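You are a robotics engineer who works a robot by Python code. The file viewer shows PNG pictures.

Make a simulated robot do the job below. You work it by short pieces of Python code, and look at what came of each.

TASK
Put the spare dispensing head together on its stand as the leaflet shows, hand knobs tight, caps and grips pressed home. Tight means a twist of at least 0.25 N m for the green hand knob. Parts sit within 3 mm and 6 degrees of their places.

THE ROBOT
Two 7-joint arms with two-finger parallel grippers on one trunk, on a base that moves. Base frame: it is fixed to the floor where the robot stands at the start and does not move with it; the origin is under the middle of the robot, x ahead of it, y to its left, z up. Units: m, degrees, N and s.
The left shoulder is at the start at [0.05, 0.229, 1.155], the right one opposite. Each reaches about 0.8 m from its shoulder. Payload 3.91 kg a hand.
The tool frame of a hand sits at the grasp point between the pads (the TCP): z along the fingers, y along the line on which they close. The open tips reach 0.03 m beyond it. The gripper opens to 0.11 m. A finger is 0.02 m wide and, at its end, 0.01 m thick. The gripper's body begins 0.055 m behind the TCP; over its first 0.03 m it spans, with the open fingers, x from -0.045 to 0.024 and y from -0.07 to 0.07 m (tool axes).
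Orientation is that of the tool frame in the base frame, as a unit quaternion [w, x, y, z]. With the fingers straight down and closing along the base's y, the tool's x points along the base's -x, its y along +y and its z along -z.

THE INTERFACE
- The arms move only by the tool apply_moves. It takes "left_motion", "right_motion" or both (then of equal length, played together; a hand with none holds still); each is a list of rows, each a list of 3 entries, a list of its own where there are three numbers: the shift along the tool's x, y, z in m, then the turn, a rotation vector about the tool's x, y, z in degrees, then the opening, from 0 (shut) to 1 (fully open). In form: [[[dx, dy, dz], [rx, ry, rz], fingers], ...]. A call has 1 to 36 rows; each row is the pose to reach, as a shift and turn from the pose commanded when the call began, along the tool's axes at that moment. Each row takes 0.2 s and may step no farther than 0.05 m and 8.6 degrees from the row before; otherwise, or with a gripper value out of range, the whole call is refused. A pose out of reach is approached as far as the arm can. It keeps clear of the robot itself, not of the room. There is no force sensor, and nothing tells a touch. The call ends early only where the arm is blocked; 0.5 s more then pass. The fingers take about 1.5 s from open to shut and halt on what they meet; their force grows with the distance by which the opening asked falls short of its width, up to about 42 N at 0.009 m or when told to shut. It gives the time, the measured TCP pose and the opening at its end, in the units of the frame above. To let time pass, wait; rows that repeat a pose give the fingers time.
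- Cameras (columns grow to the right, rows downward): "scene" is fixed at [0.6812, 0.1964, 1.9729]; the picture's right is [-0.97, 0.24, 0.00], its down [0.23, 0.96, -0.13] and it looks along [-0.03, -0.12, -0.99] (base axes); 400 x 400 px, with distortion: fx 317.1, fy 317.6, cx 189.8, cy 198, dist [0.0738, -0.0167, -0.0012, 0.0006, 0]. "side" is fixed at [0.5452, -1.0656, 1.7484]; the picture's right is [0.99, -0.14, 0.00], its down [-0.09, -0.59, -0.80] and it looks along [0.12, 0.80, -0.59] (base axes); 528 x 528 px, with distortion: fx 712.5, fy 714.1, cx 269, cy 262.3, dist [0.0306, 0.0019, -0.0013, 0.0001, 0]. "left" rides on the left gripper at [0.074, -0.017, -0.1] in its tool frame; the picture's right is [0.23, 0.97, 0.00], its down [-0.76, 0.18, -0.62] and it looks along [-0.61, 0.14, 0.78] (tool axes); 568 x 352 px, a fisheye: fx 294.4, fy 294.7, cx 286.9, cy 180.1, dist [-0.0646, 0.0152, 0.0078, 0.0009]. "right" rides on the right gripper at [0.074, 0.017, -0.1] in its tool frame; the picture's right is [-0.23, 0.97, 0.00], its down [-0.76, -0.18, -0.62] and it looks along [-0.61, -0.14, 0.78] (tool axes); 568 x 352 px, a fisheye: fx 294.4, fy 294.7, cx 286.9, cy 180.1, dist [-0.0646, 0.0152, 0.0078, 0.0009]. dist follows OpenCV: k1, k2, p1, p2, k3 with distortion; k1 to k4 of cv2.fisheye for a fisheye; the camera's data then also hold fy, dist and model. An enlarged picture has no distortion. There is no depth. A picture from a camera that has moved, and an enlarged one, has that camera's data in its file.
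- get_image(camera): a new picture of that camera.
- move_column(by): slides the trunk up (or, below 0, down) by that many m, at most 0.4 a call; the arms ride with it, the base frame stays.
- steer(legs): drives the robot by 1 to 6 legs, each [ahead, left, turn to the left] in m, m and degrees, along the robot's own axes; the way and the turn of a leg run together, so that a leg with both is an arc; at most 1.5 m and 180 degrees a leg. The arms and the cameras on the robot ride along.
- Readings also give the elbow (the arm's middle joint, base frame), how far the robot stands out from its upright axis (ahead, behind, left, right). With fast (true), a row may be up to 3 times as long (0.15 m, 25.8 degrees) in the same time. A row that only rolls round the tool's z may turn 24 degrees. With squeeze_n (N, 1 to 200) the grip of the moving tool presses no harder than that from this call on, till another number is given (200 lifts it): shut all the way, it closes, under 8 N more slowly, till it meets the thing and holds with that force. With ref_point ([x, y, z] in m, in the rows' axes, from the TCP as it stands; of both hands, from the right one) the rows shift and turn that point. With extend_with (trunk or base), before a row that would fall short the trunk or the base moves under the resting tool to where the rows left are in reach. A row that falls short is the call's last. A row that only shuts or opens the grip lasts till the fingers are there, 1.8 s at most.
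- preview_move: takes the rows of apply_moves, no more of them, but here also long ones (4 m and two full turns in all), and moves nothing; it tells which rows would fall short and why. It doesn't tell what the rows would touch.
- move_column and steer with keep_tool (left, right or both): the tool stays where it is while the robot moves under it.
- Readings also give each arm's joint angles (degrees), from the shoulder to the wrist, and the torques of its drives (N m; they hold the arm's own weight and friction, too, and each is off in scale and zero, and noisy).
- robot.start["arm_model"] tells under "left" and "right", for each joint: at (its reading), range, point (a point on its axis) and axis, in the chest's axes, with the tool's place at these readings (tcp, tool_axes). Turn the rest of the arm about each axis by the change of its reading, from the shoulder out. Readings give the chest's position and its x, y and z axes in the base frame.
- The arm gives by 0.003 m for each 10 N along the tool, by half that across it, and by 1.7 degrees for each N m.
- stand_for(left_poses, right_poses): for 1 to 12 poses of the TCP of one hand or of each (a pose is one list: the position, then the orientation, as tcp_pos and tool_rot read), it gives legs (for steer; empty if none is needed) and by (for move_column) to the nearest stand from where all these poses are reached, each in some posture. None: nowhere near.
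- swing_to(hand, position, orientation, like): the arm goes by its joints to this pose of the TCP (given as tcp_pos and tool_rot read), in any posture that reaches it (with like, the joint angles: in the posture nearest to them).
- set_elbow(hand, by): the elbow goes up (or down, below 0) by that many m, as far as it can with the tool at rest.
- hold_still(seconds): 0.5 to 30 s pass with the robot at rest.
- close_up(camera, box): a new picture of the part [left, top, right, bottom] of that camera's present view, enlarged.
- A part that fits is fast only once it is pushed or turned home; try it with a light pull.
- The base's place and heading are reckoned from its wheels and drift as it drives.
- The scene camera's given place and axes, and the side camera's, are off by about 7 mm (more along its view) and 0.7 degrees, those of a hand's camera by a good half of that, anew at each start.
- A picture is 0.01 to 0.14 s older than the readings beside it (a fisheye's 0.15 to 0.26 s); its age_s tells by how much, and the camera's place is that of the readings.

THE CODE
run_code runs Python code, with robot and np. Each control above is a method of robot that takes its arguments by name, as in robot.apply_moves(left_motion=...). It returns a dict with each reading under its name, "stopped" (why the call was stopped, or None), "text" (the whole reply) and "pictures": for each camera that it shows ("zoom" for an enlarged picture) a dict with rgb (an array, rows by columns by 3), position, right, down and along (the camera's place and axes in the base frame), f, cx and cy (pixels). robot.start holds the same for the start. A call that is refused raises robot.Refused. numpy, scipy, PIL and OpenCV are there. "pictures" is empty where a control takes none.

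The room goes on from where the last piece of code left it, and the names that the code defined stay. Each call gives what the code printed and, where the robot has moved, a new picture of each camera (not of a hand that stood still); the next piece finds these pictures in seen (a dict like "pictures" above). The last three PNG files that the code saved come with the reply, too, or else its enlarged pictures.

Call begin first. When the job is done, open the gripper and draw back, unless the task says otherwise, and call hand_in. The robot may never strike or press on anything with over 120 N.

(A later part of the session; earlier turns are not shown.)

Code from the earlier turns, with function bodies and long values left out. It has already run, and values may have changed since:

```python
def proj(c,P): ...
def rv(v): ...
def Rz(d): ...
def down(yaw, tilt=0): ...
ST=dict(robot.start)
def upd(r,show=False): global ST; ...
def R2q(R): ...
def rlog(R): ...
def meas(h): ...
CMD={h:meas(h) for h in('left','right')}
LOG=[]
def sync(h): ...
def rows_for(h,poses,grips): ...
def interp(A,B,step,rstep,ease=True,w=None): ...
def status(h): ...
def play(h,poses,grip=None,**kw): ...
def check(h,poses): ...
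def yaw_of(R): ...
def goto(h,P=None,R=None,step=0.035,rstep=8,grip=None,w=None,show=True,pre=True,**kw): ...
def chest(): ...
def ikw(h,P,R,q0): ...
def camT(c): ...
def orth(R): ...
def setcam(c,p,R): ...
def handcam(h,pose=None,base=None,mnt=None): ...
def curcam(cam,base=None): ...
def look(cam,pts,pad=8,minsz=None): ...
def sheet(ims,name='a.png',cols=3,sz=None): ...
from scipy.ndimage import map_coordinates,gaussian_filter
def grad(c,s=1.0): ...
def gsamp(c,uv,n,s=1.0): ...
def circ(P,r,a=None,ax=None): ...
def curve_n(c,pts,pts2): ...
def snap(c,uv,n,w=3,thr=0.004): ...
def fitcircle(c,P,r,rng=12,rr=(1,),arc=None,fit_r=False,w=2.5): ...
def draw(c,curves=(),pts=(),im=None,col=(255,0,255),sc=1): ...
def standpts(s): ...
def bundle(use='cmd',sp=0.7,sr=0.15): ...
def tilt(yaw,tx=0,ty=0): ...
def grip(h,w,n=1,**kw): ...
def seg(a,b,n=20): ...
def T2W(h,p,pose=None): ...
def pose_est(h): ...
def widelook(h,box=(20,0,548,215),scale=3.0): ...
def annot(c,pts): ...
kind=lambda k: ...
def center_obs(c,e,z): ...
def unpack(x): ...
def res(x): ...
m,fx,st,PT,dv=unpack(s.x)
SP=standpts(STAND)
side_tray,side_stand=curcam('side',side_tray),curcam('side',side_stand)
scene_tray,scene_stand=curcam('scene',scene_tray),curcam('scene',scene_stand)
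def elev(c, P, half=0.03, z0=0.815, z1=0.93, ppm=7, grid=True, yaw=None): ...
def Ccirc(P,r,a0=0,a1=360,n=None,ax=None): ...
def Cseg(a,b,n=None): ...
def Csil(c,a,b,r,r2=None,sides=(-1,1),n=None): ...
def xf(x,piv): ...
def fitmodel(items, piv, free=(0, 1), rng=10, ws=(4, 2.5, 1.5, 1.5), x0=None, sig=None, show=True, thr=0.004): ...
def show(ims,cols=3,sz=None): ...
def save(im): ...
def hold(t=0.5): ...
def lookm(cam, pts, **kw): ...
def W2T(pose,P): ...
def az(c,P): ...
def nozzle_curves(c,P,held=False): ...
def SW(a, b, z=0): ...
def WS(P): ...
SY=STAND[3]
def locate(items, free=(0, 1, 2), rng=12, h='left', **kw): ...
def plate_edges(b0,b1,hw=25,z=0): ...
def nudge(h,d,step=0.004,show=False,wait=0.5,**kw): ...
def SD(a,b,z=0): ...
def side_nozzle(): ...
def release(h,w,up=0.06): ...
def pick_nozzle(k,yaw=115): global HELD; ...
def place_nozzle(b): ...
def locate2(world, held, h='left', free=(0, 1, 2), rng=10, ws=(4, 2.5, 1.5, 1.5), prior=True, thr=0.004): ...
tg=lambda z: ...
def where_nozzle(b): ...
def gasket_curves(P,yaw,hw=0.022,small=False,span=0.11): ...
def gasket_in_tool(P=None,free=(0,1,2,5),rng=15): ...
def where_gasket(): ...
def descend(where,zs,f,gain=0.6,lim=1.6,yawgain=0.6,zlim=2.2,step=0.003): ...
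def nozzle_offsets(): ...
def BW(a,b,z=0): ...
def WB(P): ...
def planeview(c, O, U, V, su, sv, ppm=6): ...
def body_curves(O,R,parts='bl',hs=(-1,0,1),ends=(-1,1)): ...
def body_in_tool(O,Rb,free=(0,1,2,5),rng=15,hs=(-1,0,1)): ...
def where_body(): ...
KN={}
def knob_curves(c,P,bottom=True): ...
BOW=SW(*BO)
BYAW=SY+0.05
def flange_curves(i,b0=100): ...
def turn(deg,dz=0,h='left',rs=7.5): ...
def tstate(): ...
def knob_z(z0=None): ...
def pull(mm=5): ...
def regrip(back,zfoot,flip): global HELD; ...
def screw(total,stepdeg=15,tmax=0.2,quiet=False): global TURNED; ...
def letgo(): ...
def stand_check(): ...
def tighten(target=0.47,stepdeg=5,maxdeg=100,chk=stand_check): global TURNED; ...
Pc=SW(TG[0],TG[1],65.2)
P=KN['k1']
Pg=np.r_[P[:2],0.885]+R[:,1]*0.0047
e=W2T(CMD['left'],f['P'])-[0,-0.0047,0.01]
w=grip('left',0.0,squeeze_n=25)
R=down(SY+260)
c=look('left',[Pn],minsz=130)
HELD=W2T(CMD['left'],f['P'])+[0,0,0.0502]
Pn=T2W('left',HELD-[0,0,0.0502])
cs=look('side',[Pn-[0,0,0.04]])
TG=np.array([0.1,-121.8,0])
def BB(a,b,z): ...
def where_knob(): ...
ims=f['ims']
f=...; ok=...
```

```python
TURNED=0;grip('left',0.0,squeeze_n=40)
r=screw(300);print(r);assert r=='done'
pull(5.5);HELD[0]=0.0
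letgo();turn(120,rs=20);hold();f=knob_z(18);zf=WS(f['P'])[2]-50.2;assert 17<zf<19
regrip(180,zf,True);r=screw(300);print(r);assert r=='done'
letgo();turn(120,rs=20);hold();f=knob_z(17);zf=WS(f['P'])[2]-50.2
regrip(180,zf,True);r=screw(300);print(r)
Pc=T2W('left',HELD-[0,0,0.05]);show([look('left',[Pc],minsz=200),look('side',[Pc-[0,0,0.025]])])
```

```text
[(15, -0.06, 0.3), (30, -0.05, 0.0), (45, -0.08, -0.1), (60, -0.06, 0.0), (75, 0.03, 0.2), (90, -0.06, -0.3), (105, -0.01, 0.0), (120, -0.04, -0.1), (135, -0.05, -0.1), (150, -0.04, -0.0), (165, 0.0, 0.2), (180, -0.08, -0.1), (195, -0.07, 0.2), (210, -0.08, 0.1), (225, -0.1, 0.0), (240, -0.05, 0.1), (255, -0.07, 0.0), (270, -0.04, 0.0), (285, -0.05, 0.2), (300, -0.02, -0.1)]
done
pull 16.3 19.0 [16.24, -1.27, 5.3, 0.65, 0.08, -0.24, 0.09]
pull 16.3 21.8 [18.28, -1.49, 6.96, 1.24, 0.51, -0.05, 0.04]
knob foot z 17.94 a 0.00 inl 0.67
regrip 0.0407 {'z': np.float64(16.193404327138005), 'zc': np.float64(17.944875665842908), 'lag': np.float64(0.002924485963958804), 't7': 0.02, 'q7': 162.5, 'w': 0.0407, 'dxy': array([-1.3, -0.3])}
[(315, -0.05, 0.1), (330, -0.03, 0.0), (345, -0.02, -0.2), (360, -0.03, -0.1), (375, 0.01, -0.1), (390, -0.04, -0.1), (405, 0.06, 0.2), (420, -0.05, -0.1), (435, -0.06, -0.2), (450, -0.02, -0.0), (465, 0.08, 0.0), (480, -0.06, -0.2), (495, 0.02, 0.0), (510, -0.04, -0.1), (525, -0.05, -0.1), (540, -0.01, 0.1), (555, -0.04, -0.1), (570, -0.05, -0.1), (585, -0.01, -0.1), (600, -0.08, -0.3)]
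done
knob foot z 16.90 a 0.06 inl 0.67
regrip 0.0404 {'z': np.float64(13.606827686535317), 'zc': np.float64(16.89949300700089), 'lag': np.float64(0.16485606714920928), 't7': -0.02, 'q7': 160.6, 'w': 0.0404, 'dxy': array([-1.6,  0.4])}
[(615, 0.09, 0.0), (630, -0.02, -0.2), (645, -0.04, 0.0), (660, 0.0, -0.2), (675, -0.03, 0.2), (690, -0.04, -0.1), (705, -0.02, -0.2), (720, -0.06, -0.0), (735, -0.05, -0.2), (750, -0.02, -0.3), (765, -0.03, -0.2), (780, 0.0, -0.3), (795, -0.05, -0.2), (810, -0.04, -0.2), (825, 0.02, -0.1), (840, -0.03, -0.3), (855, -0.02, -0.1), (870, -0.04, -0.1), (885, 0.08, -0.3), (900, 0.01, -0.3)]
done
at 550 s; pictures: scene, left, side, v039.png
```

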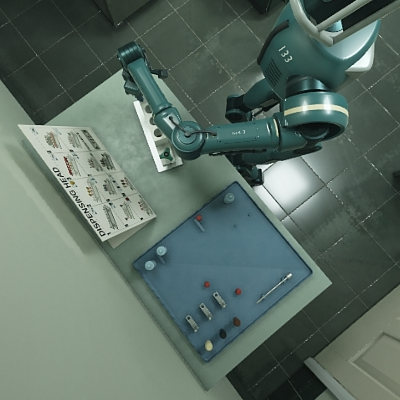

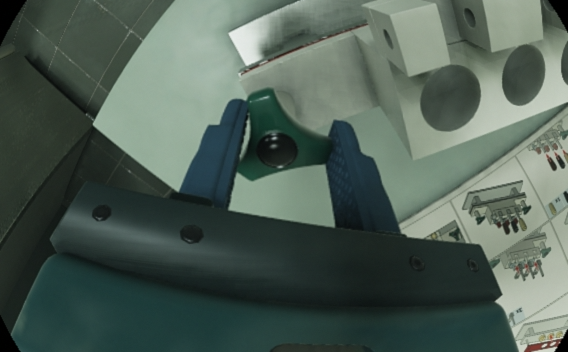

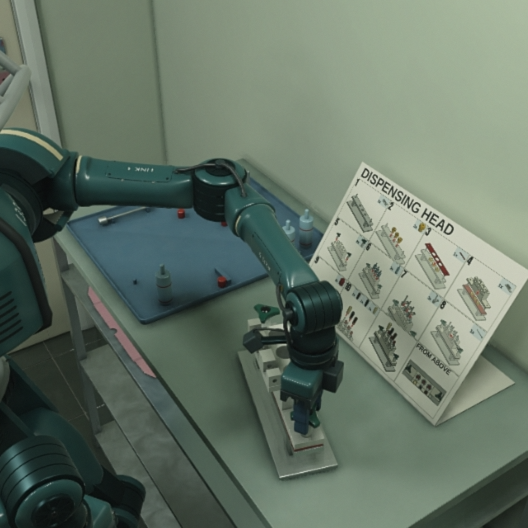

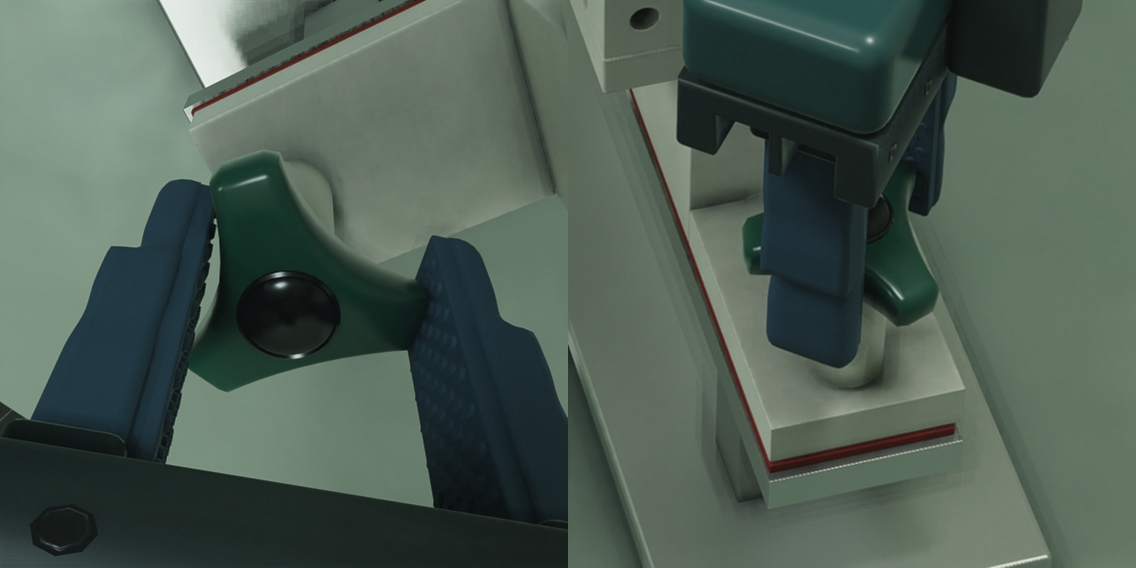

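```python
def stand_check2():
    cs=look('side',[SW(0,-135,-20)]);cu=[Cseg(SW(-22,-140,0),SW(22,-140,0),30),Cseg(SW(-24,-139,0),SW(-24,-100,0),20),Cseg(BB(-22,-138,11.7),BB(22,-138,11.7),30)]
    return np.round(fitmodel([(cs,cu)],SW(0,-122,15),free=(0,1),rng=0,ws=(3,2,1.5),show=False)['x'][:2],2)
letgo();turn(120,rs=20);hold();f=knob_z(16);zf=WS(f['P'])[2]-50.2
regrip(180,zf,True);r=screw(300,stepdeg=7.5);print(r)
if r=='torque': print(tighten(chk=stand_check2))
Pc=T2W('left',HELD-[0,0,0.05]);show([look('left',[Pc],minsz=200),look('side',[Pc-[0,0,0.025]])])
```

```text
knob foot z 15.92 a 0.05 inl 0.68
regrip 0.0404 {'z': np.float64(11.3870493325956), 'zc': np.float64(15.915067269100746), 'lag': np.float64(0.0029244830413961), 't7': 0.02, 'q7': 162.5, 'w': 0.0404, 'dxy': array([-2.3, -2. ])}
[(907.5, -0.02, 0.2), (915.0, -0.06, 0.2), (922.5, -0.02, -0.1), (930.0, -0.03, -0.1), (937.5, 0.01, -0.3), (945.0, -0.03, 0.1), (952.5, -0.03, 0.1), (960.0, -0.02, -0.2), (967.5, -0.01, -0.1), (975.0, -0.03, 0.3), (982.5, -0.02, -0.0), (990.0, -0.02, -0.2), (997.5, 0.06, 0.0), (1005.0, -0.01, -0.1), (1012.5, -0.06, 0.1), (1020.0, 0.09, -0.1), (1027.5, -0.07, -0.0), (1035.0, -0.07, -0.2), (1042.5, -0.03, 0.0), (1050.0, -0.09, -0.2), (1057.5, 0.02, -0.1), (1065.0, 0.06, -0.3), (1072.5, -0.08, 0.2), (1080.0, 0.01, 0.1), (1087.5, -0.14, 0.2), (1095.0, -0.1, 0.3), (1102.5, -0.18, 0.2), (1110.0, -0.22, 0.2)] {'z': np.float64(10.687747309156226), 'zc': np.float64(15.185900602434742), 'lag': np.float64(0.18460615723274085), 't7': -0.22, 'q7': -49.1, 'w': 0.0404, 'dxy': array([-1.4, -0.3])}
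torque
1115.0 t7 -0.25 lag 0.42 w 0.0404 stand [-0.02  0.01]
1120.0 t7 -0.3 lag 0.45 w 0.0404 stand [-0.03  0.01]
1125.0 t7 -0.29 lag 0.30 w 0.0404 stand [-0.02  0.01]
1130.0 t7 -0.29 lag 0.40 w 0.0404 stand [-0.01  0.02]
1135.0 t7 -0.34 lag 0.36 w 0.0404 stand [0.   0.02]
1140.0 t7 -0.35 lag 0.64 w 0.0404 stand [0.   0.02]
1145.0 t7 -0.38 lag 0.72 w 0.0404 stand [0.   0.02]
1150.0 t7 -0.36 lag 0.70 w 0.0404 stand [-0.01  0.01]
1155.0 t7 -0.39 lag 0.50 w 0.0404 stand [-0.02  0.01]
1160.0 t7 -0.41 lag 0.79 w 0.0404 stand [-0.03  0.03]
1165.0 t7 -0.42 lag 0.86 w 0.0404 stand [-0.06  0.02]
1170.0 t7 -0.47 lag 0.82 w 0.0404 stand [-0.09 -0.01]
1175.0 t7 -0.5 lag 0.89 w 0.0404 stand [-0.12 -0.02]
tight
at 583 s; pictures: scene, left, side, v040.png
```

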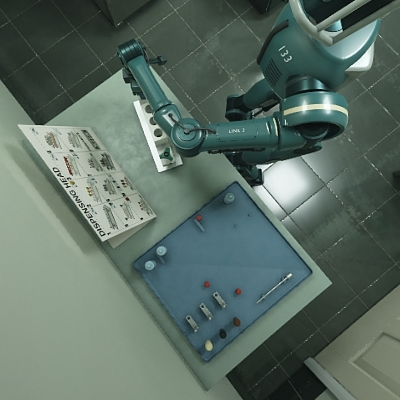

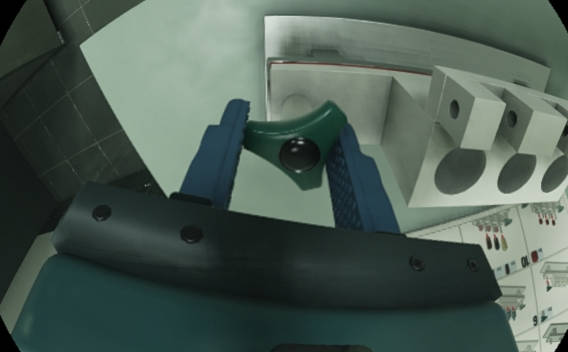

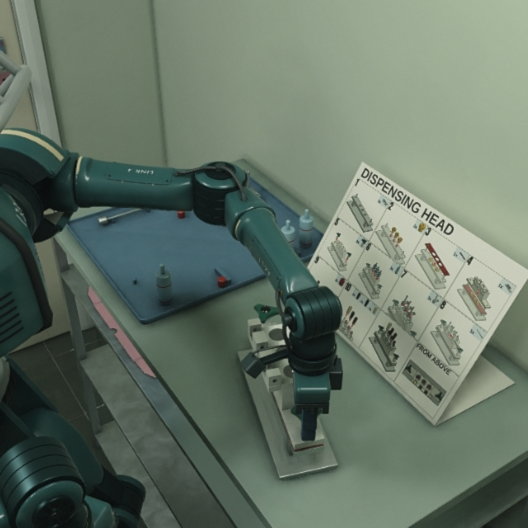

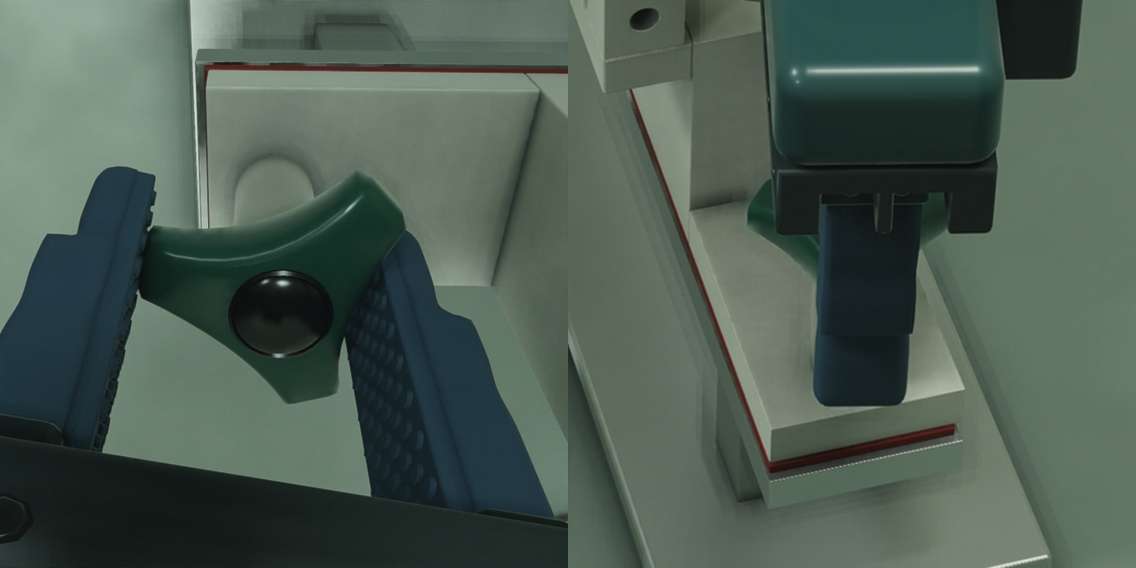

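```python
turn(0.5);letgo();print(status('left'),ST['chest position'])
nudge('left',[0,0,0.07],step=0.02);print(status('left'),ST['chest position'])
turn(90,rs=20);hold();print(status('left'));f=knob_z(15)
print([round(float((m[0]-c[0])[2]*1e3),1) for h,c,m,q,t in LOG[-190:]])
for P in ([0.68,-0.2,1.07],[0.64,0.0,1.05],[0.62,0.08,1.02]):
    goto('left',P,down(115),show=False);hold();print(status('left'),ST['chest position'])
```

```text
left P[ 0.7201 -0.3572  0.9727] dP(mm)[-1.4 -1.  -3.9] dR[-0.1   0.24  0.27] w=0.0523 q=[89.4, 9.6, -91.8, 69.4, -89.8, 87.9, -112.7] [0.209, -0.228, 1.1772]
left P[ 0.7191 -0.3572  1.0445] dP(mm)[-2.4 -1.  -2.1] dR[-0.1   0.24  0.27] w=0.0523 q=[97.3, 9.2, -90.8, 68.3, -83.4, 92.9, -113.2] [0.209, -0.228, 1.1777]
left P[ 0.7257 -0.3541  1.0435] dP(mm)[-1.  -1.8 -3.1] dR[0.01 0.16 0.04] w=0.0523 q=[98.4, 9.5, -93.0, 67.4, -81.6, 91.7, -24.8]
knob foot z 15.48 a 0.07 inl 0.78
[-2.0, -1.9, -0.6, -1.3, -1.4, -2.0, -1.9, -0.9, -1.9, -0.8, -0.9, -1.1, -2.1, -1.6, -1.5, -1.5, -1.5, -0.2, -0.1, -0.7, -0.7, -1.6, -1.7, -1.8, -1.7, -1.8, -1.8, -0.9, -0.9, -0.6, -0.6, -1.2, -1.2, -1.1, -1.1, -1.6, -2.5, -0.9, -0.5, -0.8, -1.3, -0.5, -0.5, -0.2, 0.1, -2.2, -0.9, -2.3, -0.8, 0.1, -1.7, -0.9, -0.5, 0.2, 0.0, 1.5, 1.5, 1.6, 2.7, 0.2, 0.6, 1.2, 1.3, 1.9, 1.9, 2.8, 1.4, 0.4, 1.6, 2.5, 0.3, 0.7, 1.1, 3.0, 2.0, 2.4, 0.0, -2.7, -5.5, -1.5, -0.8, -0.2, -1.1, -1.5, -0.8, -1.9, -0.7, -1.7, -1.0, -0.8, -1.9, -1.0, -1.6, -1.4, -1.0, -0.9, -1.4, -1.6, -1.6, -0.0, -1.9, -0.9, -2.5, -1.3, -1.0, -0.0, -1.2, -1.7, -2.7, -2.9, -3.6, -1.2, -1.0, -2.1, -2.1, -3.3, -2.0, -1.8, -2.2, -2.1, -1.7, -2.4, -1.9, -2.8, -2.0, -2.4, -2.0, -2.5, -2.4, -2.7, -1.7, -2.4, -3.2, -2.2, -3.7, -3.0, -3.5, -3.1, -4.1, -2.5, -2.2, -2.3, -4.9, -4.5, -2.8, -2.5, -3.8, -3.6, -3.6, -4.5, -4.4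, -4.1, -4.1, -4.2, -3.6, -4.5, -4.6, -3.8, -4.0, -4.0, -3.9, -3.8, -4.8, -4.8, -4.2, -3.7, -3.8, -4.1, -5.1, -3.3, -3.1, -4.5, -4.5, -4.8, -4.7, -4.5, -4.5, -3.6, -3.6, -3.2, -3.2, -3.1, -3.1, -3.5, -3.5, -3.5, -2.1, -3.9, -1.9, -3.1]
left P[ 0.6776 -0.2009  1.0664] dP(mm)[-2.4 -0.9 -3.6] dR[-0.06 -0.1   0.07] w=0.0523 q=[105.3, 39.4, -94.4, 103.3, -77.4, 92.5, 14.3] [0.2095, -0.2276, 1.1734]
left P[ 0.638  -0.0003  1.047 ] dP(mm)[-2.  -0.3 -3. ] dR[-0.06 -0.1   0.07] w=0.0523 q=[106.2, 78.8, -95.0, 122.8, -81.5, 97.4, -5.0] [0.2083, -0.228, 1.1751]
left P[0.618  0.0792 1.014 ] dP(mm)[-2.  -0.8 -6. ] dR[-0.06 -0.1   0.07] w=0.0523 q=[102.6, 94.7, -95.5, 125.0, -86.9, 96.3, -18.9] [0.2083, -0.228, 1.1751]
at 597 s; pictures: scene, left, side, 1175_zoom.png
```

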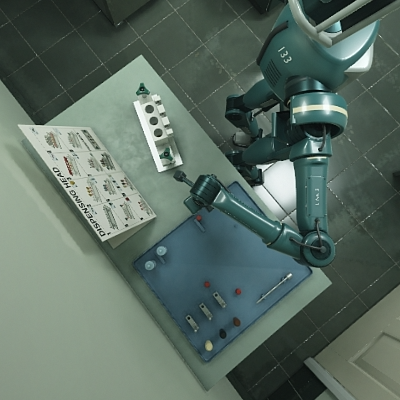

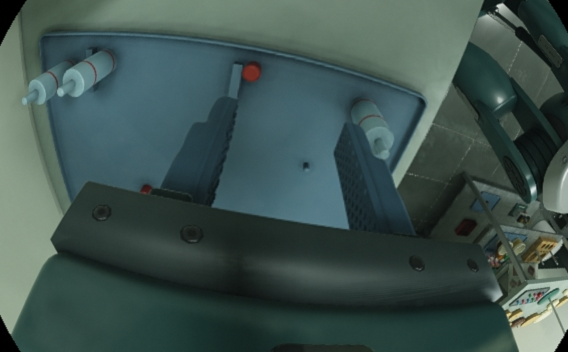

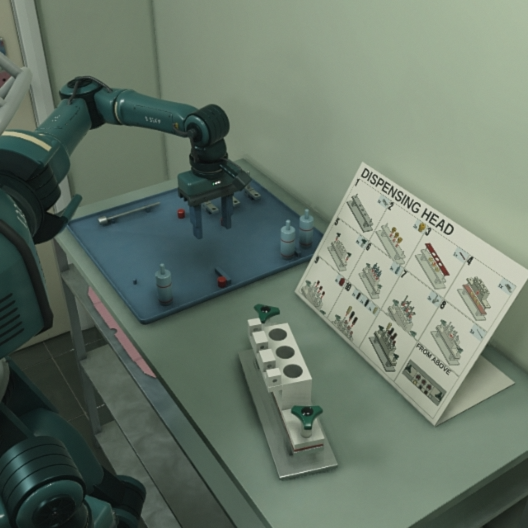

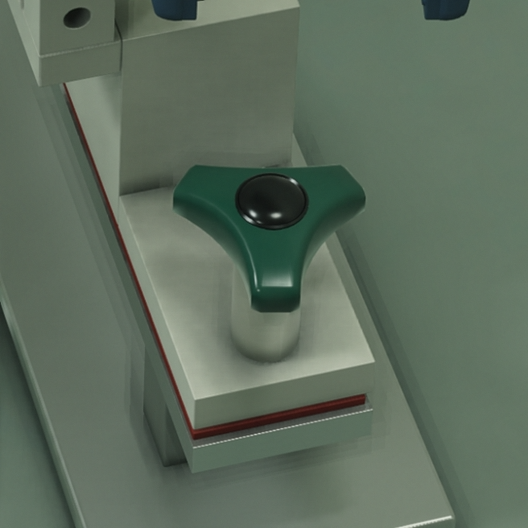

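```python
def resync(n=4,h='left'):
    L_=[l for l in LOG if l[0]==h][-n:];d=np.mean([m[0]-c[0] for _,c,m,q,t in L_],0);CMD[h]=(CMD[h][0]+d,CMD[h][1]);print('resync',np.round(d*1e3,1))
resync(5);grip('left',0.11)
BV=[]
for P,R in [(SW(-10,70,165),down(SY+270)),(SW(-10,0,165),down(SY+180)),(SW(-20,-70,150),down(SY+90,15)),(SW(-30,0,160),down(SY+5,15))]:
    goto('left',P,R,show=False);hold();print(status('left'))
    BV.append(lookm('left',[BB(a,b,z) for a in(-46,24) for b in(-68,68) for z in(70,91)],pad=6))
BV.append(look('side',[BB(a,b,z) for a in(-46,24) for b in(-68,68) for z in(70,91)],pad=3))
def lug_curves(g_,which=range(4),W=None):
    W=W or BB;af,ab,zt,sw=g_;cu=[]
    B=[(-68,-44-sw/2),(-44+sw/2,-sw/2),(sw/2,44-sw/2),(44+sw/2,68)]
    for i in which:
        b0,b1=B[i];cu+=[Cseg(W(af,b0+1,zt),W(af,b1-1,zt),10),Cseg(W(ab,b0+1,zt),W(ab,b1-1,zt),10),Cseg(W(af+1,b0,zt),W(ab-1,b0,zt),10),Cseg(W(af+1,b1,zt),W(ab-1,b1,zt),10)]
    return cu
LG=np.array([-46,-26,91.,17.4]);ims=[]
for i,c in enumerate(BV):
    f=fitmodel([(c,body_curves(BOW,Rz(BYAW),'b')+[Cseg(BB(24,-65,69.6),BB(24,65,69.6),50)])],BB(0,0,70),free=(0,1,2,5) if i<4 else (0,1,5),rng=10)
    if i<4:
        Q=rv(np.radians(f['x'][3:]));pv=BB(0,0,70);p,Rc=camT(c);BV[i]=setcam(c,Q.T@(p-pv-f['x'][:3]*1e-3)+pv,Q.T@Rc)
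    ims.append(draw(BV[i],[k[0][::2] for k in lug_curves(LG)+body_curves(BOW,Rz(BYAW),'b')]))
show(ims)
```

```text
resync [-2.  -0.9 -3.5]
left P[ 0.6903 -0.1615  1.0414] dP(mm)[1.8 1.1 2. ] dR[0.07 0.25 0.05] w=0.1099 q=[105.3, 45.9, -98.9, 105.3, -79.1, 89.3, 170.3]
left P[ 0.6976 -0.2326  1.0401] dP(mm)[ 1.2 -0.4  0.7] dR[-0.22 -0.13 -0.01] w=0.1099 q=[99.2, 33.7, -93.1, 96.3, -82.2, 91.0, 84.5]
left P[ 0.6938 -0.301   1.0257] dP(mm)[-0.5  1.8  1.3] dR[-0.27 -0.13  0.01] w=0.1099 q=[97.1, 12.0, -94.9, 76.1, -83.7, 103.1, -4.5]
left P[ 0.677  -0.234   1.0348] dP(mm)[0.5 0.4 0.4] dR[ 0.1   0.23 -0.07] w=0.1099 q=[99.6, 33.3, -93.9, 109.3, -96.4, 92.0, -77.6]
fit [-0.1   0.3  -0.1   0.    0.    0.02] P [ 0.707  -0.2294  0.9477] inl 0.80 mad 0.31
fit [ 0.01 -0.76 -0.18  0.    0.   -0.09] P [ 0.7071 -0.2305  0.9476] inl 0.90 mad 0.36
fit [-0.7  -0.69 -0.33  0.    0.   -0.1 ] P [ 0.7064 -0.2304  0.9475] inl 0.81 mad 0.25
fit [-0.55 -0.05 -0.48  0.    0.   -0.01] P [ 0.7065 -0.2298  0.9473] inl 0.95 mad 0.21
fit [-0.1   0.11  0.    0.    0.    0.03] P [ 0.707  -0.2296  0.9478] inl 0.70 mad 0.22
at 615 s; pictures: scene, left, side, v041.png
```

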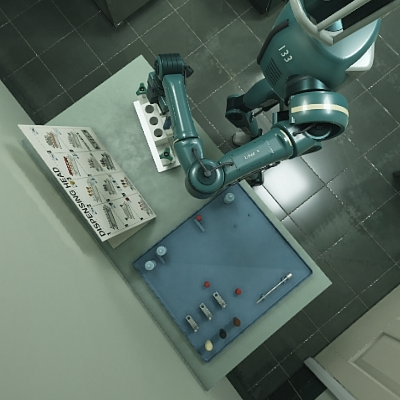

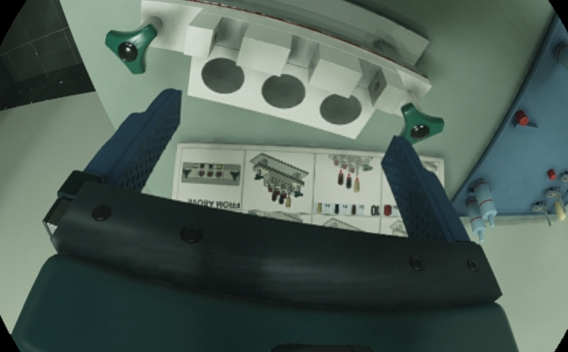

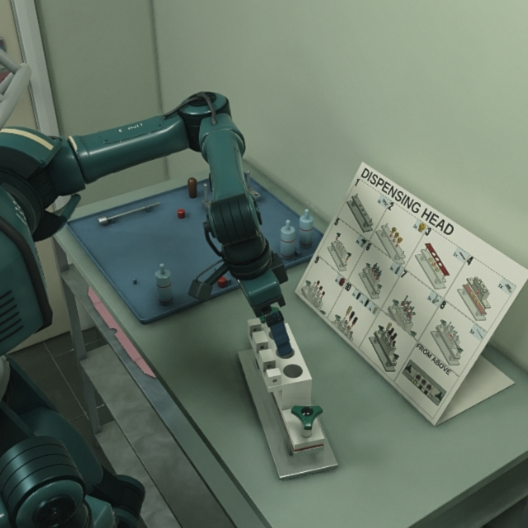

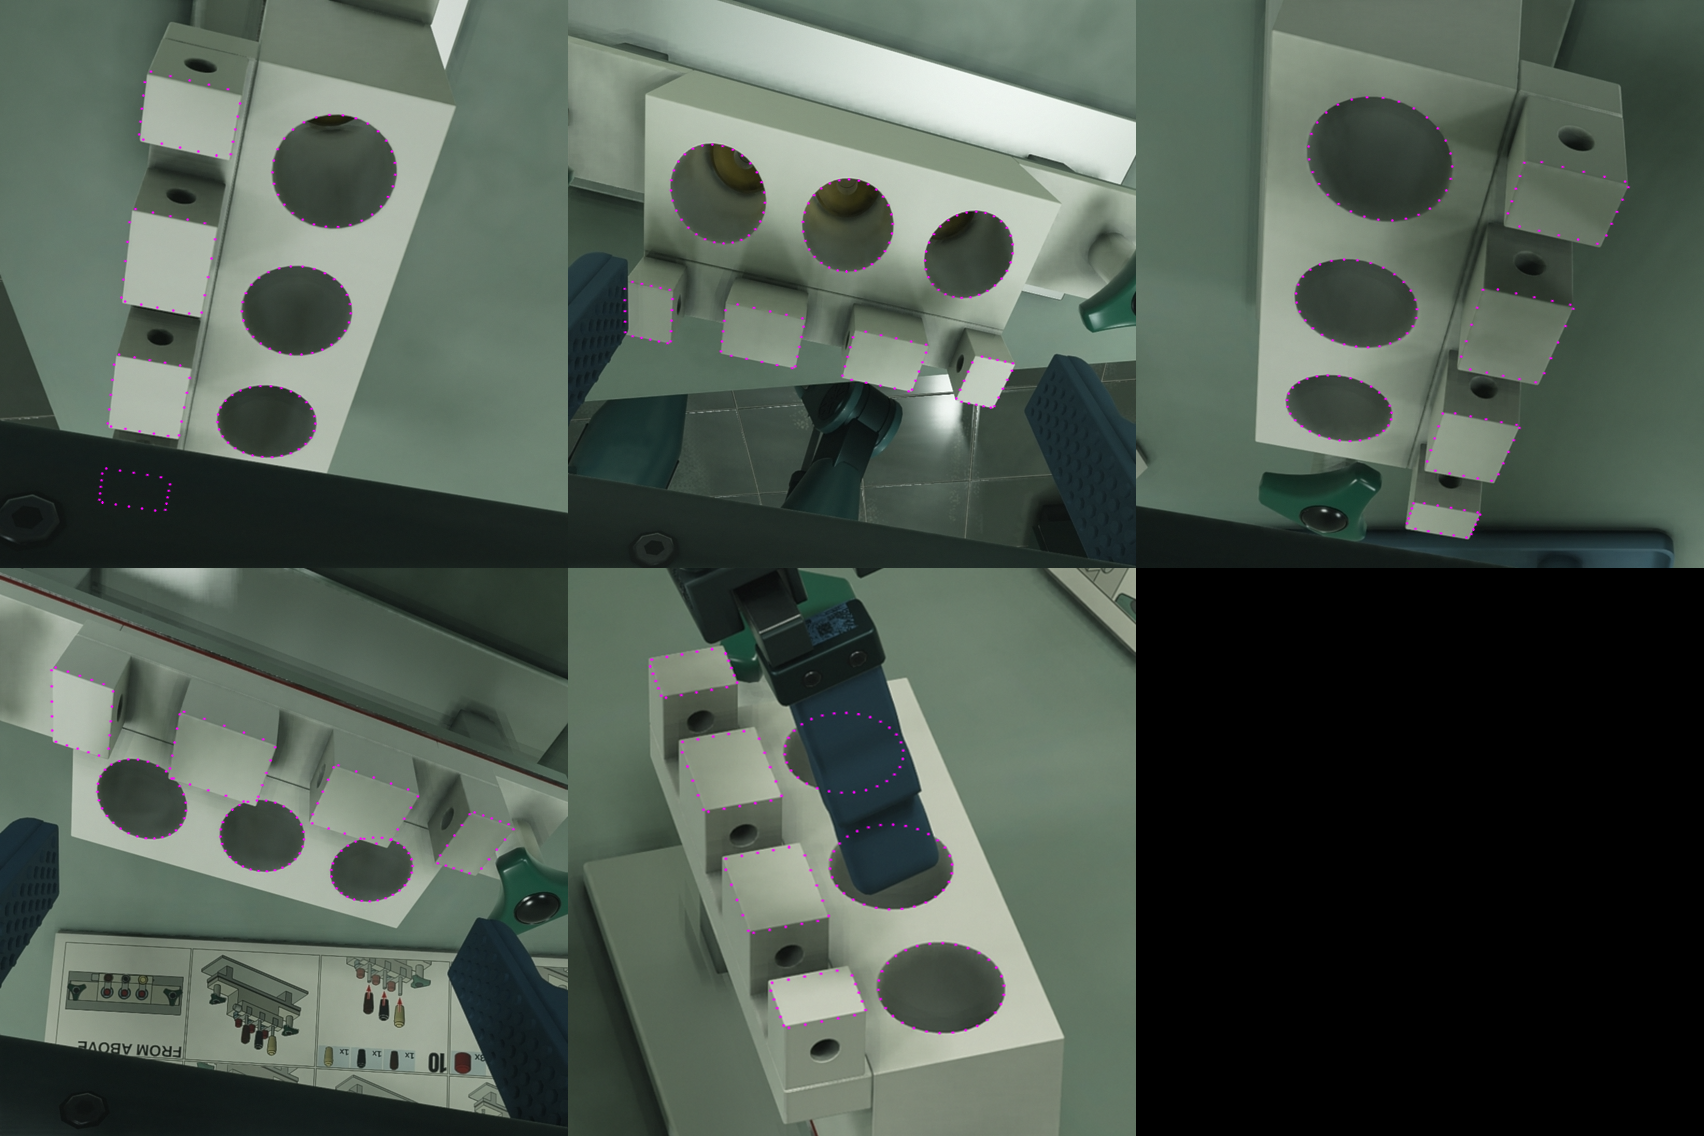

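```python
AXH=(Rz(BYAW)[:,0],np.array([0,0,1.]))
for r_ in (3.3,3.5,3.7,3.9):
    items=[(BV[4],[Ccirc(BB(-36,b,81),r_*1e-3,ax=AXH) for b in(-68,-35.3,8.7,52.7)]),(BV[2],[Ccirc(BB(-36,b,81),r_*1e-3,ax=AXH) for b in(-68,-35.3,8.7)]),(BV[0],[Ccirc(BB(-36,b,81),r_*1e-3,ax=AXH) for b in(68,35.3,-8.7)])]
    f=fitmodel(items,BB(-36,0,81),free=(0,1,2),rng=5);print(r_,(f['P']-BOW)@Rz(BYAW)*1e3)
def piston_curves(c,P,parts='tsrb'):  # P: centre of the bottom face
    P=np.array(P);a=az(c,P);Z=lambda z:P+[0,0,z*1e-3];cu=[]
    if 't' in parts: cu+=[Ccirc(Z(71),0.015,a-75,a+75)]
    if 'T' in parts: cu+=[Ccirc(Z(71),0.015,a+120,a+240)]
    if 's' in parts: cu+=Csil(c,Z(8),Z(68),0.015,n=40)
    if 'S' in parts: cu+=Csil(c,Z(48),Z(68),0.015,n=20)
    if 'm' in parts: cu+=Csil(c,Z(76),Z(91),0.0045,n=15)
    return cu
PP={}
for k in('p1','p2','p3'):
    P=np.r_[PT[k][:2],0.8249];f=fitmodel([(side_tray,piston_curves(side_tray,P,'tTsm')),(scene_tray,[Ccirc(P+[0,0,0.071],0.015)])],P,free=(0,1),rng=8);PP[k]=f['P']
goto('left',[0.64,0.0,1.05],down(110),show=False)
P=PP['p1'];goto('left',[0.56,0.10,1.0],down(180),grip=0.03/0.11,show=False);goto('left',[P[0],P[1],0.962],down(205),step=0.015);hold()
c=look('left',[P+[0,0,0.085],P+[0,0,0.01]],pad=35);show([draw(c,[k[0] for k in piston_curves(c,P,'tTsm')]+[circ(P+[0,0,0.094],0.0035)]),look('side',[P+[0,0,0.05]])])
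```

```text
fit [0.13 0.07 0.18 0.   0.   0.  ] P [ 0.6714 -0.2337  0.959 ] inl 0.75 mad 0.40
3.3 [-35.8666   0.055   81.1817]
fit [0.03 0.09 0.1  0.   0.   0.  ] P [ 0.6713 -0.2337  0.9589] inl 0.76 mad 0.45
3.5 [-35.9567   0.0813  81.1018]
fit [-0.03 -0.2   0.19  0.    0.    0.  ] P [ 0.6713 -0.234   0.959 ] inl 0.51 mad 0.53
3.7 [-36.0519  -0.1995  81.1887]
fit [-0.09 -0.44  0.04  0.    0.    0.  ] P [ 0.6712 -0.2342  0.9588] inl 0.44 mad 0.43
3.9 [-36.1438  -0.4308  81.0399]
fit [-0.42  0.76  0.    0.    0.    0.  ] P [0.5155 0.0781 0.8249] inl 0.72 mad 0.20
fit [0.41 0.38 0.   0.   0.   0.  ] P [0.7863 0.1966 0.8249] inl 0.73 mad 0.15
fit [0.36 1.06 0.   0.   0.   0.  ] P [0.8343 0.2341 0.8249] inl 0.65 mad 0.28
t: 622.3
left_tcp_pos: [0.52, 0.0805, 0.964]
left_tool_rot: [-0.001, 0.978, 0.209, -0.002]
left_gripper_width: 0.0297
left_joint angles: [95.4, 111.3, -99.6, 143.8, -94.6, 89.1, 72.3]
left_joint torques: [1.01, -1.04, 4.08, 0.37, 0.0, 0.07, 0.1]
left_elbow: [0.3073, 0.2908, 1.16]
left hand out of reach, approached as far as the arm can: row 7 (row 7: joint 4 at its end (1 is at the shoulder); short by 0.003 m and 1.0 degrees)
right_tcp_pos: [0.4192, -0.6625, 1.0505]
right_tool_rot: [0.001, 0.258, 0.966, 0.0]
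right_gripper_width: 0.1101
right_joint angles: [75.7, 87.1, -61.1, 127.2, -81.6, 101.8, -124.8]
right_joint torques: [5.87, 1.23, 6.61, -0.73, -0.15, -0.08, -0.05]
right_elbow: [0.1484, -0.7687, 1.1758]
left joints allow a turn about the tool's z of: [240.0, -100.0]
trunk travel left (down, up): [-0.397, 0.106]
robot x, y, heading: [0.2085, -0.2294, -15.4]
stands out: [0.367, 0.295, 0.588, 0.601]
chest position: [0.209, -0.2281, 1.1737]
chest axes: [[0.9638, -0.2666, 0.0], [0.2666, 0.9638, 0.0], [0.0, 0.0, 1.0]]
Traceback (most recent call last):
  File "code68", line 18, in <module>
    P=PP['p1'];goto('left',[0.56,0.10,1.0],down(180),grip=0.03/0.11,show=False);goto('left',[P[0],P[1],0.962],down(205),step=0.015);hold()
                                                                                ~~~~^^^^^^^^^^^^^^^^^^^^^^^^^^^^^^^^^^^^^^^^^^^^^^^
  File "code12", line 8, in goto
    r=play(h,ps,grip,**kw)
  File "code11", line 34, in play
    print(r['text']);sync(h);raise RuntimeError('move stopped')
                             ^^^^^^^^^^^^^^^^^^^^^^^^^^^^^^^^^^
RuntimeError: move stopped
at 622 s; pictures: scene, left, side
```

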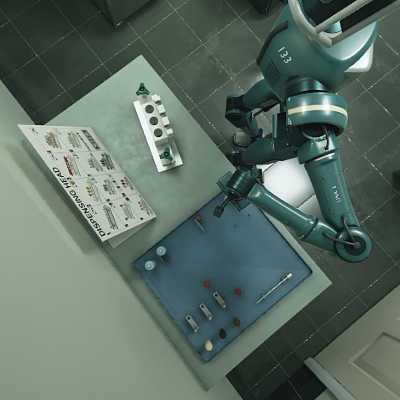

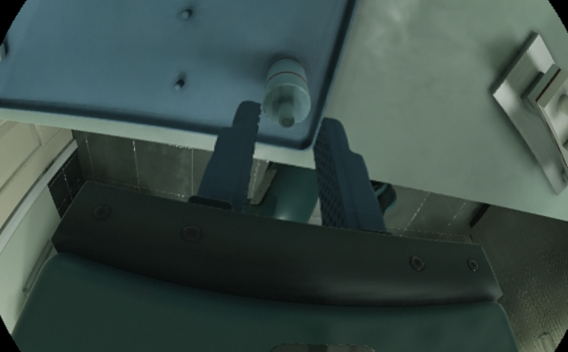

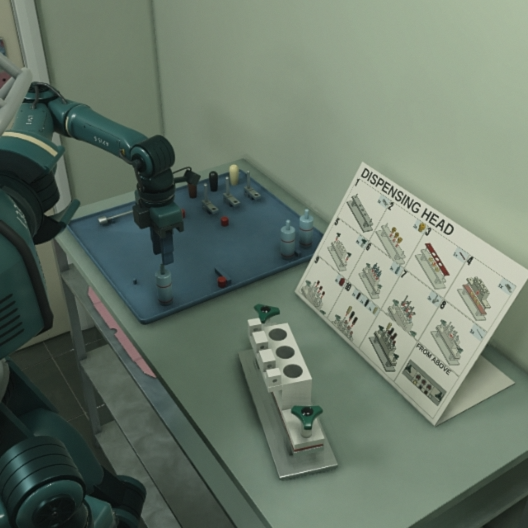

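```python
def resync(n=4,h='left'):
    L_=[l for l in LOG if l[0]==h][-n:];d=np.mean([m[0]-c[0] for _,c,m,q,t in L_],0);w=np.mean([rlog(m[1]@c[1].T) for _,c,m,q,t in L_],0)
    CMD[h]=(CMD[h][0]+d,rv(w)@CMD[h][1]);print('resync',np.round(d*1e3,1),np.round(np.degrees(w),2))
def rezero(h='left',amp=0.012):
    sync(h);P0,R0=CMD[h]
    for d in [(1,0,1),(0,1,2),(-1,0,1),(0,-1,2),(0.5,0.5,0.5),(0,0,1.5)]:
        goto(h,P0+np.array(d)*amp,Rz(4*d[0])@R0,show=False,pre=False)
    resync(6,h)
r=upd(robot.move_column(by=0.075,keep_tool='left'));print(status('left'),ST['chest position'])
sync('left');goto('left',[0.56,0.10,0.99],down(205));rezero()
P=PP['p1'];goto('left',[P[0],P[1],0.958],down(205),step=0.015);hold()
c=look('left',[P+[0,0,0.085],P+[0,0,0.01]],pad=35);show([draw(c,[k[0] for k in piston_curves(c,P,'tTsm')]+[circ(P+[0,0,0.094],0.0035)]),look('side',[P+[0,0,0.05]])])
```

```text
left P[0.5202 0.0792 0.9627] dP(mm)[ 0.2 -1.3 -1.3] dR[-0.09 -0.14  0.  ] w=0.0297 q=[91.7, 107.5, -117.4, 139.8, -110.4, 74.2, 74.8] [0.209, -0.2282, 1.2521]
left P[0.5598 0.1    0.988 ] dP(mm)[-0.2  0.  -2. ] dR[-0.14  0.09  0.07] w=0.0297 q=[94.3, 105.7, -110.7, 132.9, -102.1, 78.8, 69.1]
resync [0.2 0.6 0.8] [-0.    0.1  -0.04]
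left P[0.5151 0.0768 0.9591] dP(mm)[-0.4 -1.3  1.1] dR[ 0.07 -0.34  0.07] w=0.0297 q=[90.8, 107.6, -118.2, 140.7, -112.5, 73.1, 77.1]
at 632 s; pictures: scene, right, left, side, v042.png
```

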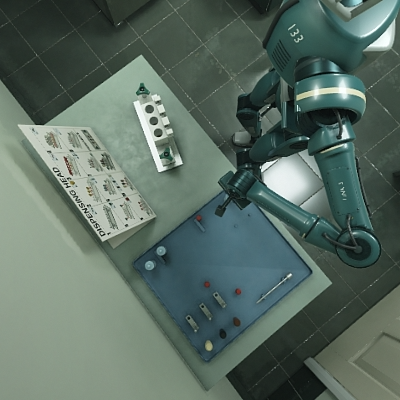

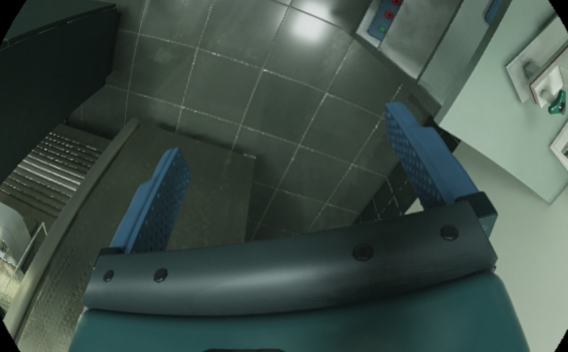

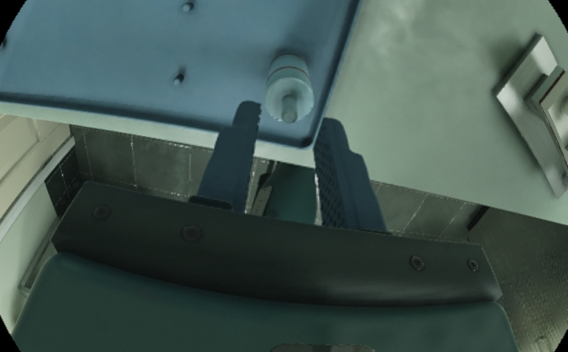

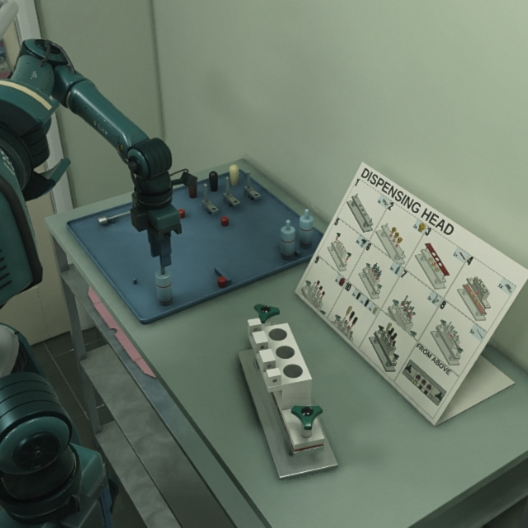

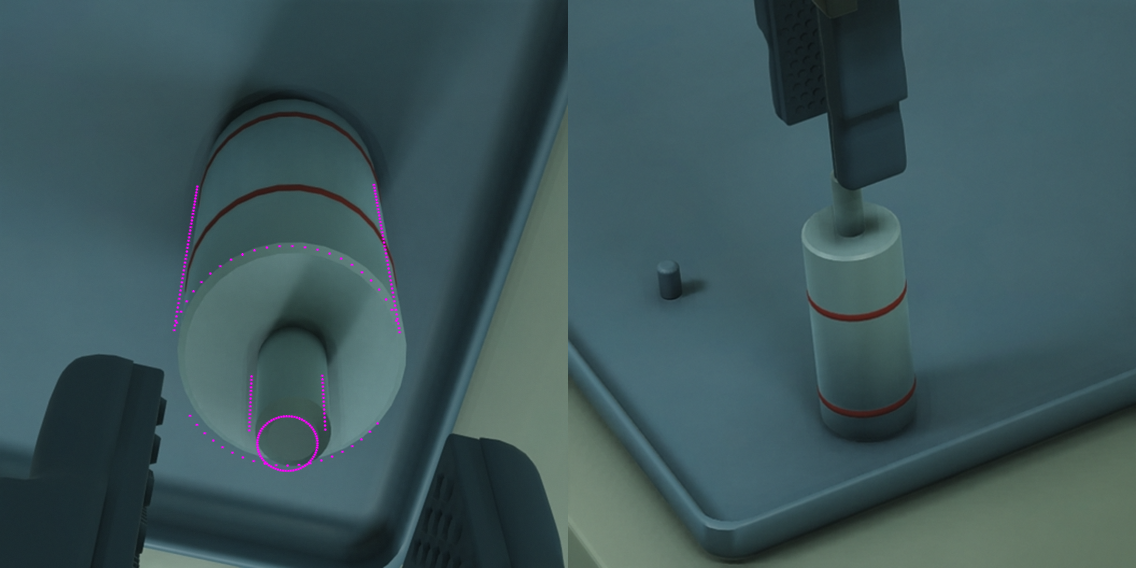

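```python
def piston_rel(P,parts='tTs',free=(0,1,2),rng=12):
    c=look('left',[P+[0,0,0.085],P+[0,0,0.01]],pad=35);f=fitmodel([(c,piston_curves(c,P,parts))],P+[0,0,0.071],free=free,rng=rng,show=False)
    f['t']=W2T(CMD['left'],f['T'](P));print('piston foot in tool',np.round(f['t']*1e3,2),np.round(f['x'][3:],2),round(f['inl'],2));return f
def pick_piston(k,yaw):
    global HELD
    P=PP[k];f=piston_rel(P);assert f['inl']>0.4 and np.abs(f['x']).max()<3.5
    goto('left',np.r_[P[:2]+f['x'][:2]*0.5e-3,0.9295],step=0.008,show=False);hold()
    for i in range(3):
        f=piston_rel(P);e=f['t']-[0,0,0.1046]
        if abs(e[1])<0.0005 and abs(e[0])<0.001 and abs(e[2])<0.0012: break
        nudge('left',CMD['left'][1]@e)
    ims=f['ims'];w=grip('left',0.0,squeeze_n=25);print('w',w);assert 0.006<w<0.0105
    nudge('left',[0,0,0.012],step=0.004)
    f=piston_rel(T2W('left',f['t']));HELD=f['t'];return ims+f['ims']
ims=pick_piston('p1',205)
goto('left',[0.55,0.10,0.98],step=0.015,show=False);goto('left',[0.62,0.04,1.09],down(195),step=0.02,show=False)
R=down(SY+180);goto('left',BB(0,44,100)-R@HELD,R,step=0.02);hold()
Pn=T2W('left',HELD);cs=look('side',[Pn,Pn+[0,0,0.07]],pad=15);show(ims+[draw(cs,[k[0] for k in piston_curves(cs,Pn,'ts')]+[circ(Pn,0.014)])])
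```

```text
piston foot in tool [ -0.24   0.75 135.39] [0. 0. 0.] 0.86
piston foot in tool [ -0.48  -1.14 103.61] [0. 0. 0.] 0.55
piston foot in tool [ -0.28   0.38 104.46] [0. 0. 0.] 0.58
w 0.008
piston foot in tool [ -0.37   0.25 104.93] [0. 0. 0.] 0.58
left P[ 0.7035 -0.1861  1.0839] dP(mm)[ 1.1 -0.4  1.2] dR[ 0.12 -0.11 -0.24] w=0.0079 q=[99.6, 41.2, -98.3, 100.8, -83.4, 86.8, 80.7]
at 646 s; pictures: scene, left, side, v043.png
```

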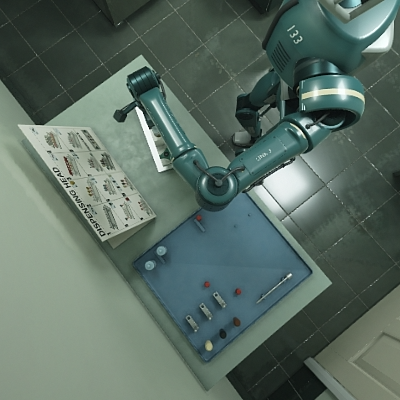

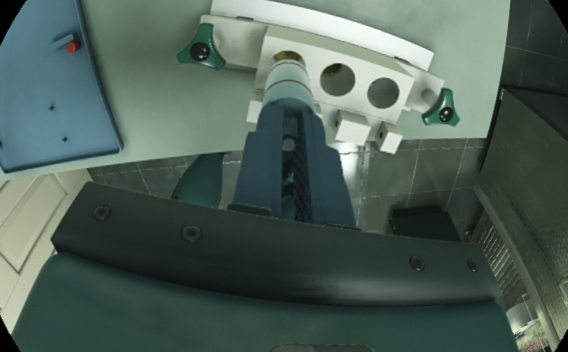

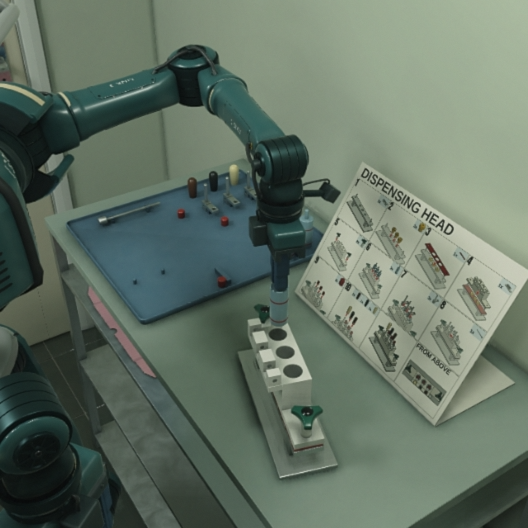

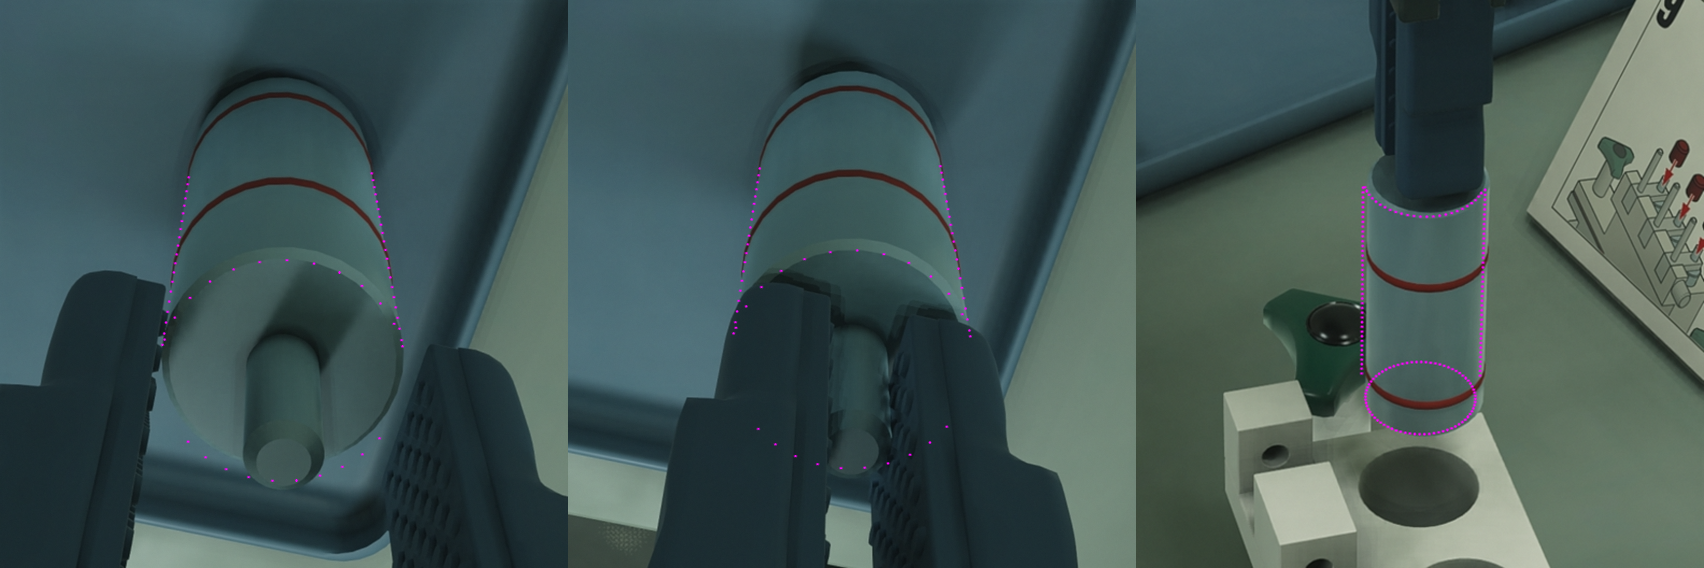

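```python
# ring heights from the standing pistons
for k in('p2','p3'):
    P=PP[k];a=az(side_tray,P);zs=np.arange(0,74,0.25);o=[]
    for z in zs:
        u=proj(side_tray,circ(P+[0,0,z*1e-3],0.0151,np.radians(np.arange(a-50,a+50,5))));v=np.stack([map_coordinates(side_tray['rgb'][...,i].astype(float),[u[:,1],u[:,0]],order=1) for i in range(3)],1).mean(0);o.append(v[0]-v[1])
    o=np.array(o)
    for lo,hi in((4,16),(42,56)):
        m=(zs>lo)&(zs<hi);t=(o[m].max()+np.median(o[m]))/2;print(k,zs[m][o[m]>t][[0,-1]])
def piston_curves(c,P,parts='sr'):
    P=np.array(P);a=az(c,P);Z=lambda z:P+[0,0,z*1e-3];cu=[]
    if 't' in parts: cu+=[Ccirc(Z(71),0.015,a-75,a+75)]
    if 'T' in parts: cu+=[Ccirc(Z(71),0.015,a+110,a+150),Ccirc(Z(71),0.015,a+210,a+250)]
    if 's' in parts: cu+=Csil(c,Z(13),Z(45),0.015,n=25)+Csil(c,Z(52),Z(68),0.015,n=12)
    if 'S' in parts: cu+=Csil(c,Z(52),Z(68),0.015,n=20)
    if 'r' in parts: cu+=[Ccirc(Z(z),0.0151,a-65,a+65) for z in(9,11)]
    if 'r' in parts or 'R' in parts: cu+=[Ccirc(Z(z),0.0151,a-65,a+65) for z in(48,50)]
    return cu
def repose(c,f,h='left'): return handcam(h,f['pose'],c)
EMPTY=[-1,0,1]
def body_view(skip,extra=()):
    ch=look('left',[BB(a,b,z) for a,z in((-46,91),(24,70)) for b in(-68,68)],pad=4)
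    cu=body_curves(BOW,Rz(BYAW),'b',[i for i in EMPTY if i!=skip])+[Cseg(BB(24,-65,69.6),BB(24,65,69.6),50)]+[Cseg(BB(-20,s*68,69.6),BB(23,s*68,69.6),20) for s in(-1,1)]
    cu+=lug_curves(LG,[j for j in range(4) if j not in(skip+1,skip+2)])+list(extra)
    return locate2([(ch,cu)],[],free=(0,1,2,5),rng=8)
def WBB(P): return (np.array(P)-BOW)@Rz(BYAW)*1e3
def where_piston(i,parts='sr',tilt=True):
    global HELD
    fl=body_view(i);Pn=T2W('left',HELD,fl['pose'])
    ch=repose(look('left',T2W('left',[HELD,HELD-[0,0,0.08]]),pad=30),fl);cs=look('side',[Pn,Pn+[0,0,0.07]],pad=15)
    f=fitmodel([(ch,piston_curves(ch,Pn,parts)),(cs,piston_curves(cs,Pn,parts))],Pn,free=(0,1,2,3,4) if tilt else (0,1,2),rng=8,show=False,sig=[2,2,1,1,1,1])
    HELD=W2T(fl['pose'],f['P']);f['e']=WBB(f['P'])-[0,44*i,0];f['ims']+=fl['ims']
    print('piston foot',np.round(f['e'],2),'tilt',np.round(f['x'][3:5],2),'inl',fl['inl'],round(f['inl'],2),'held',np.round(HELD*1e3,1),'true-cmd',np.round(fl['x'][:3],1),'read',np.round(fl['read'][:3],1));return f
HELD=np.array([0.0008,0.0002,0.1046]);f=where_piston(1);show(f['ims'])
```

```text
p2 [11.25 13.5 ]
p2 [49.25 51.5 ]
p3 [11.25 13.25]
p3 [49.25 51.5 ]
piston foot [ 0.83 -0.39 99.1 ] tilt [-0.24  0.35] inl [0.85] 0.56 held [ -0.5   0.3 106.7] true-cmd [ 0.8 -0.3  0.8] read [ 1.  -0.2  1.2]
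at 646 s; pictures: v044.png
```

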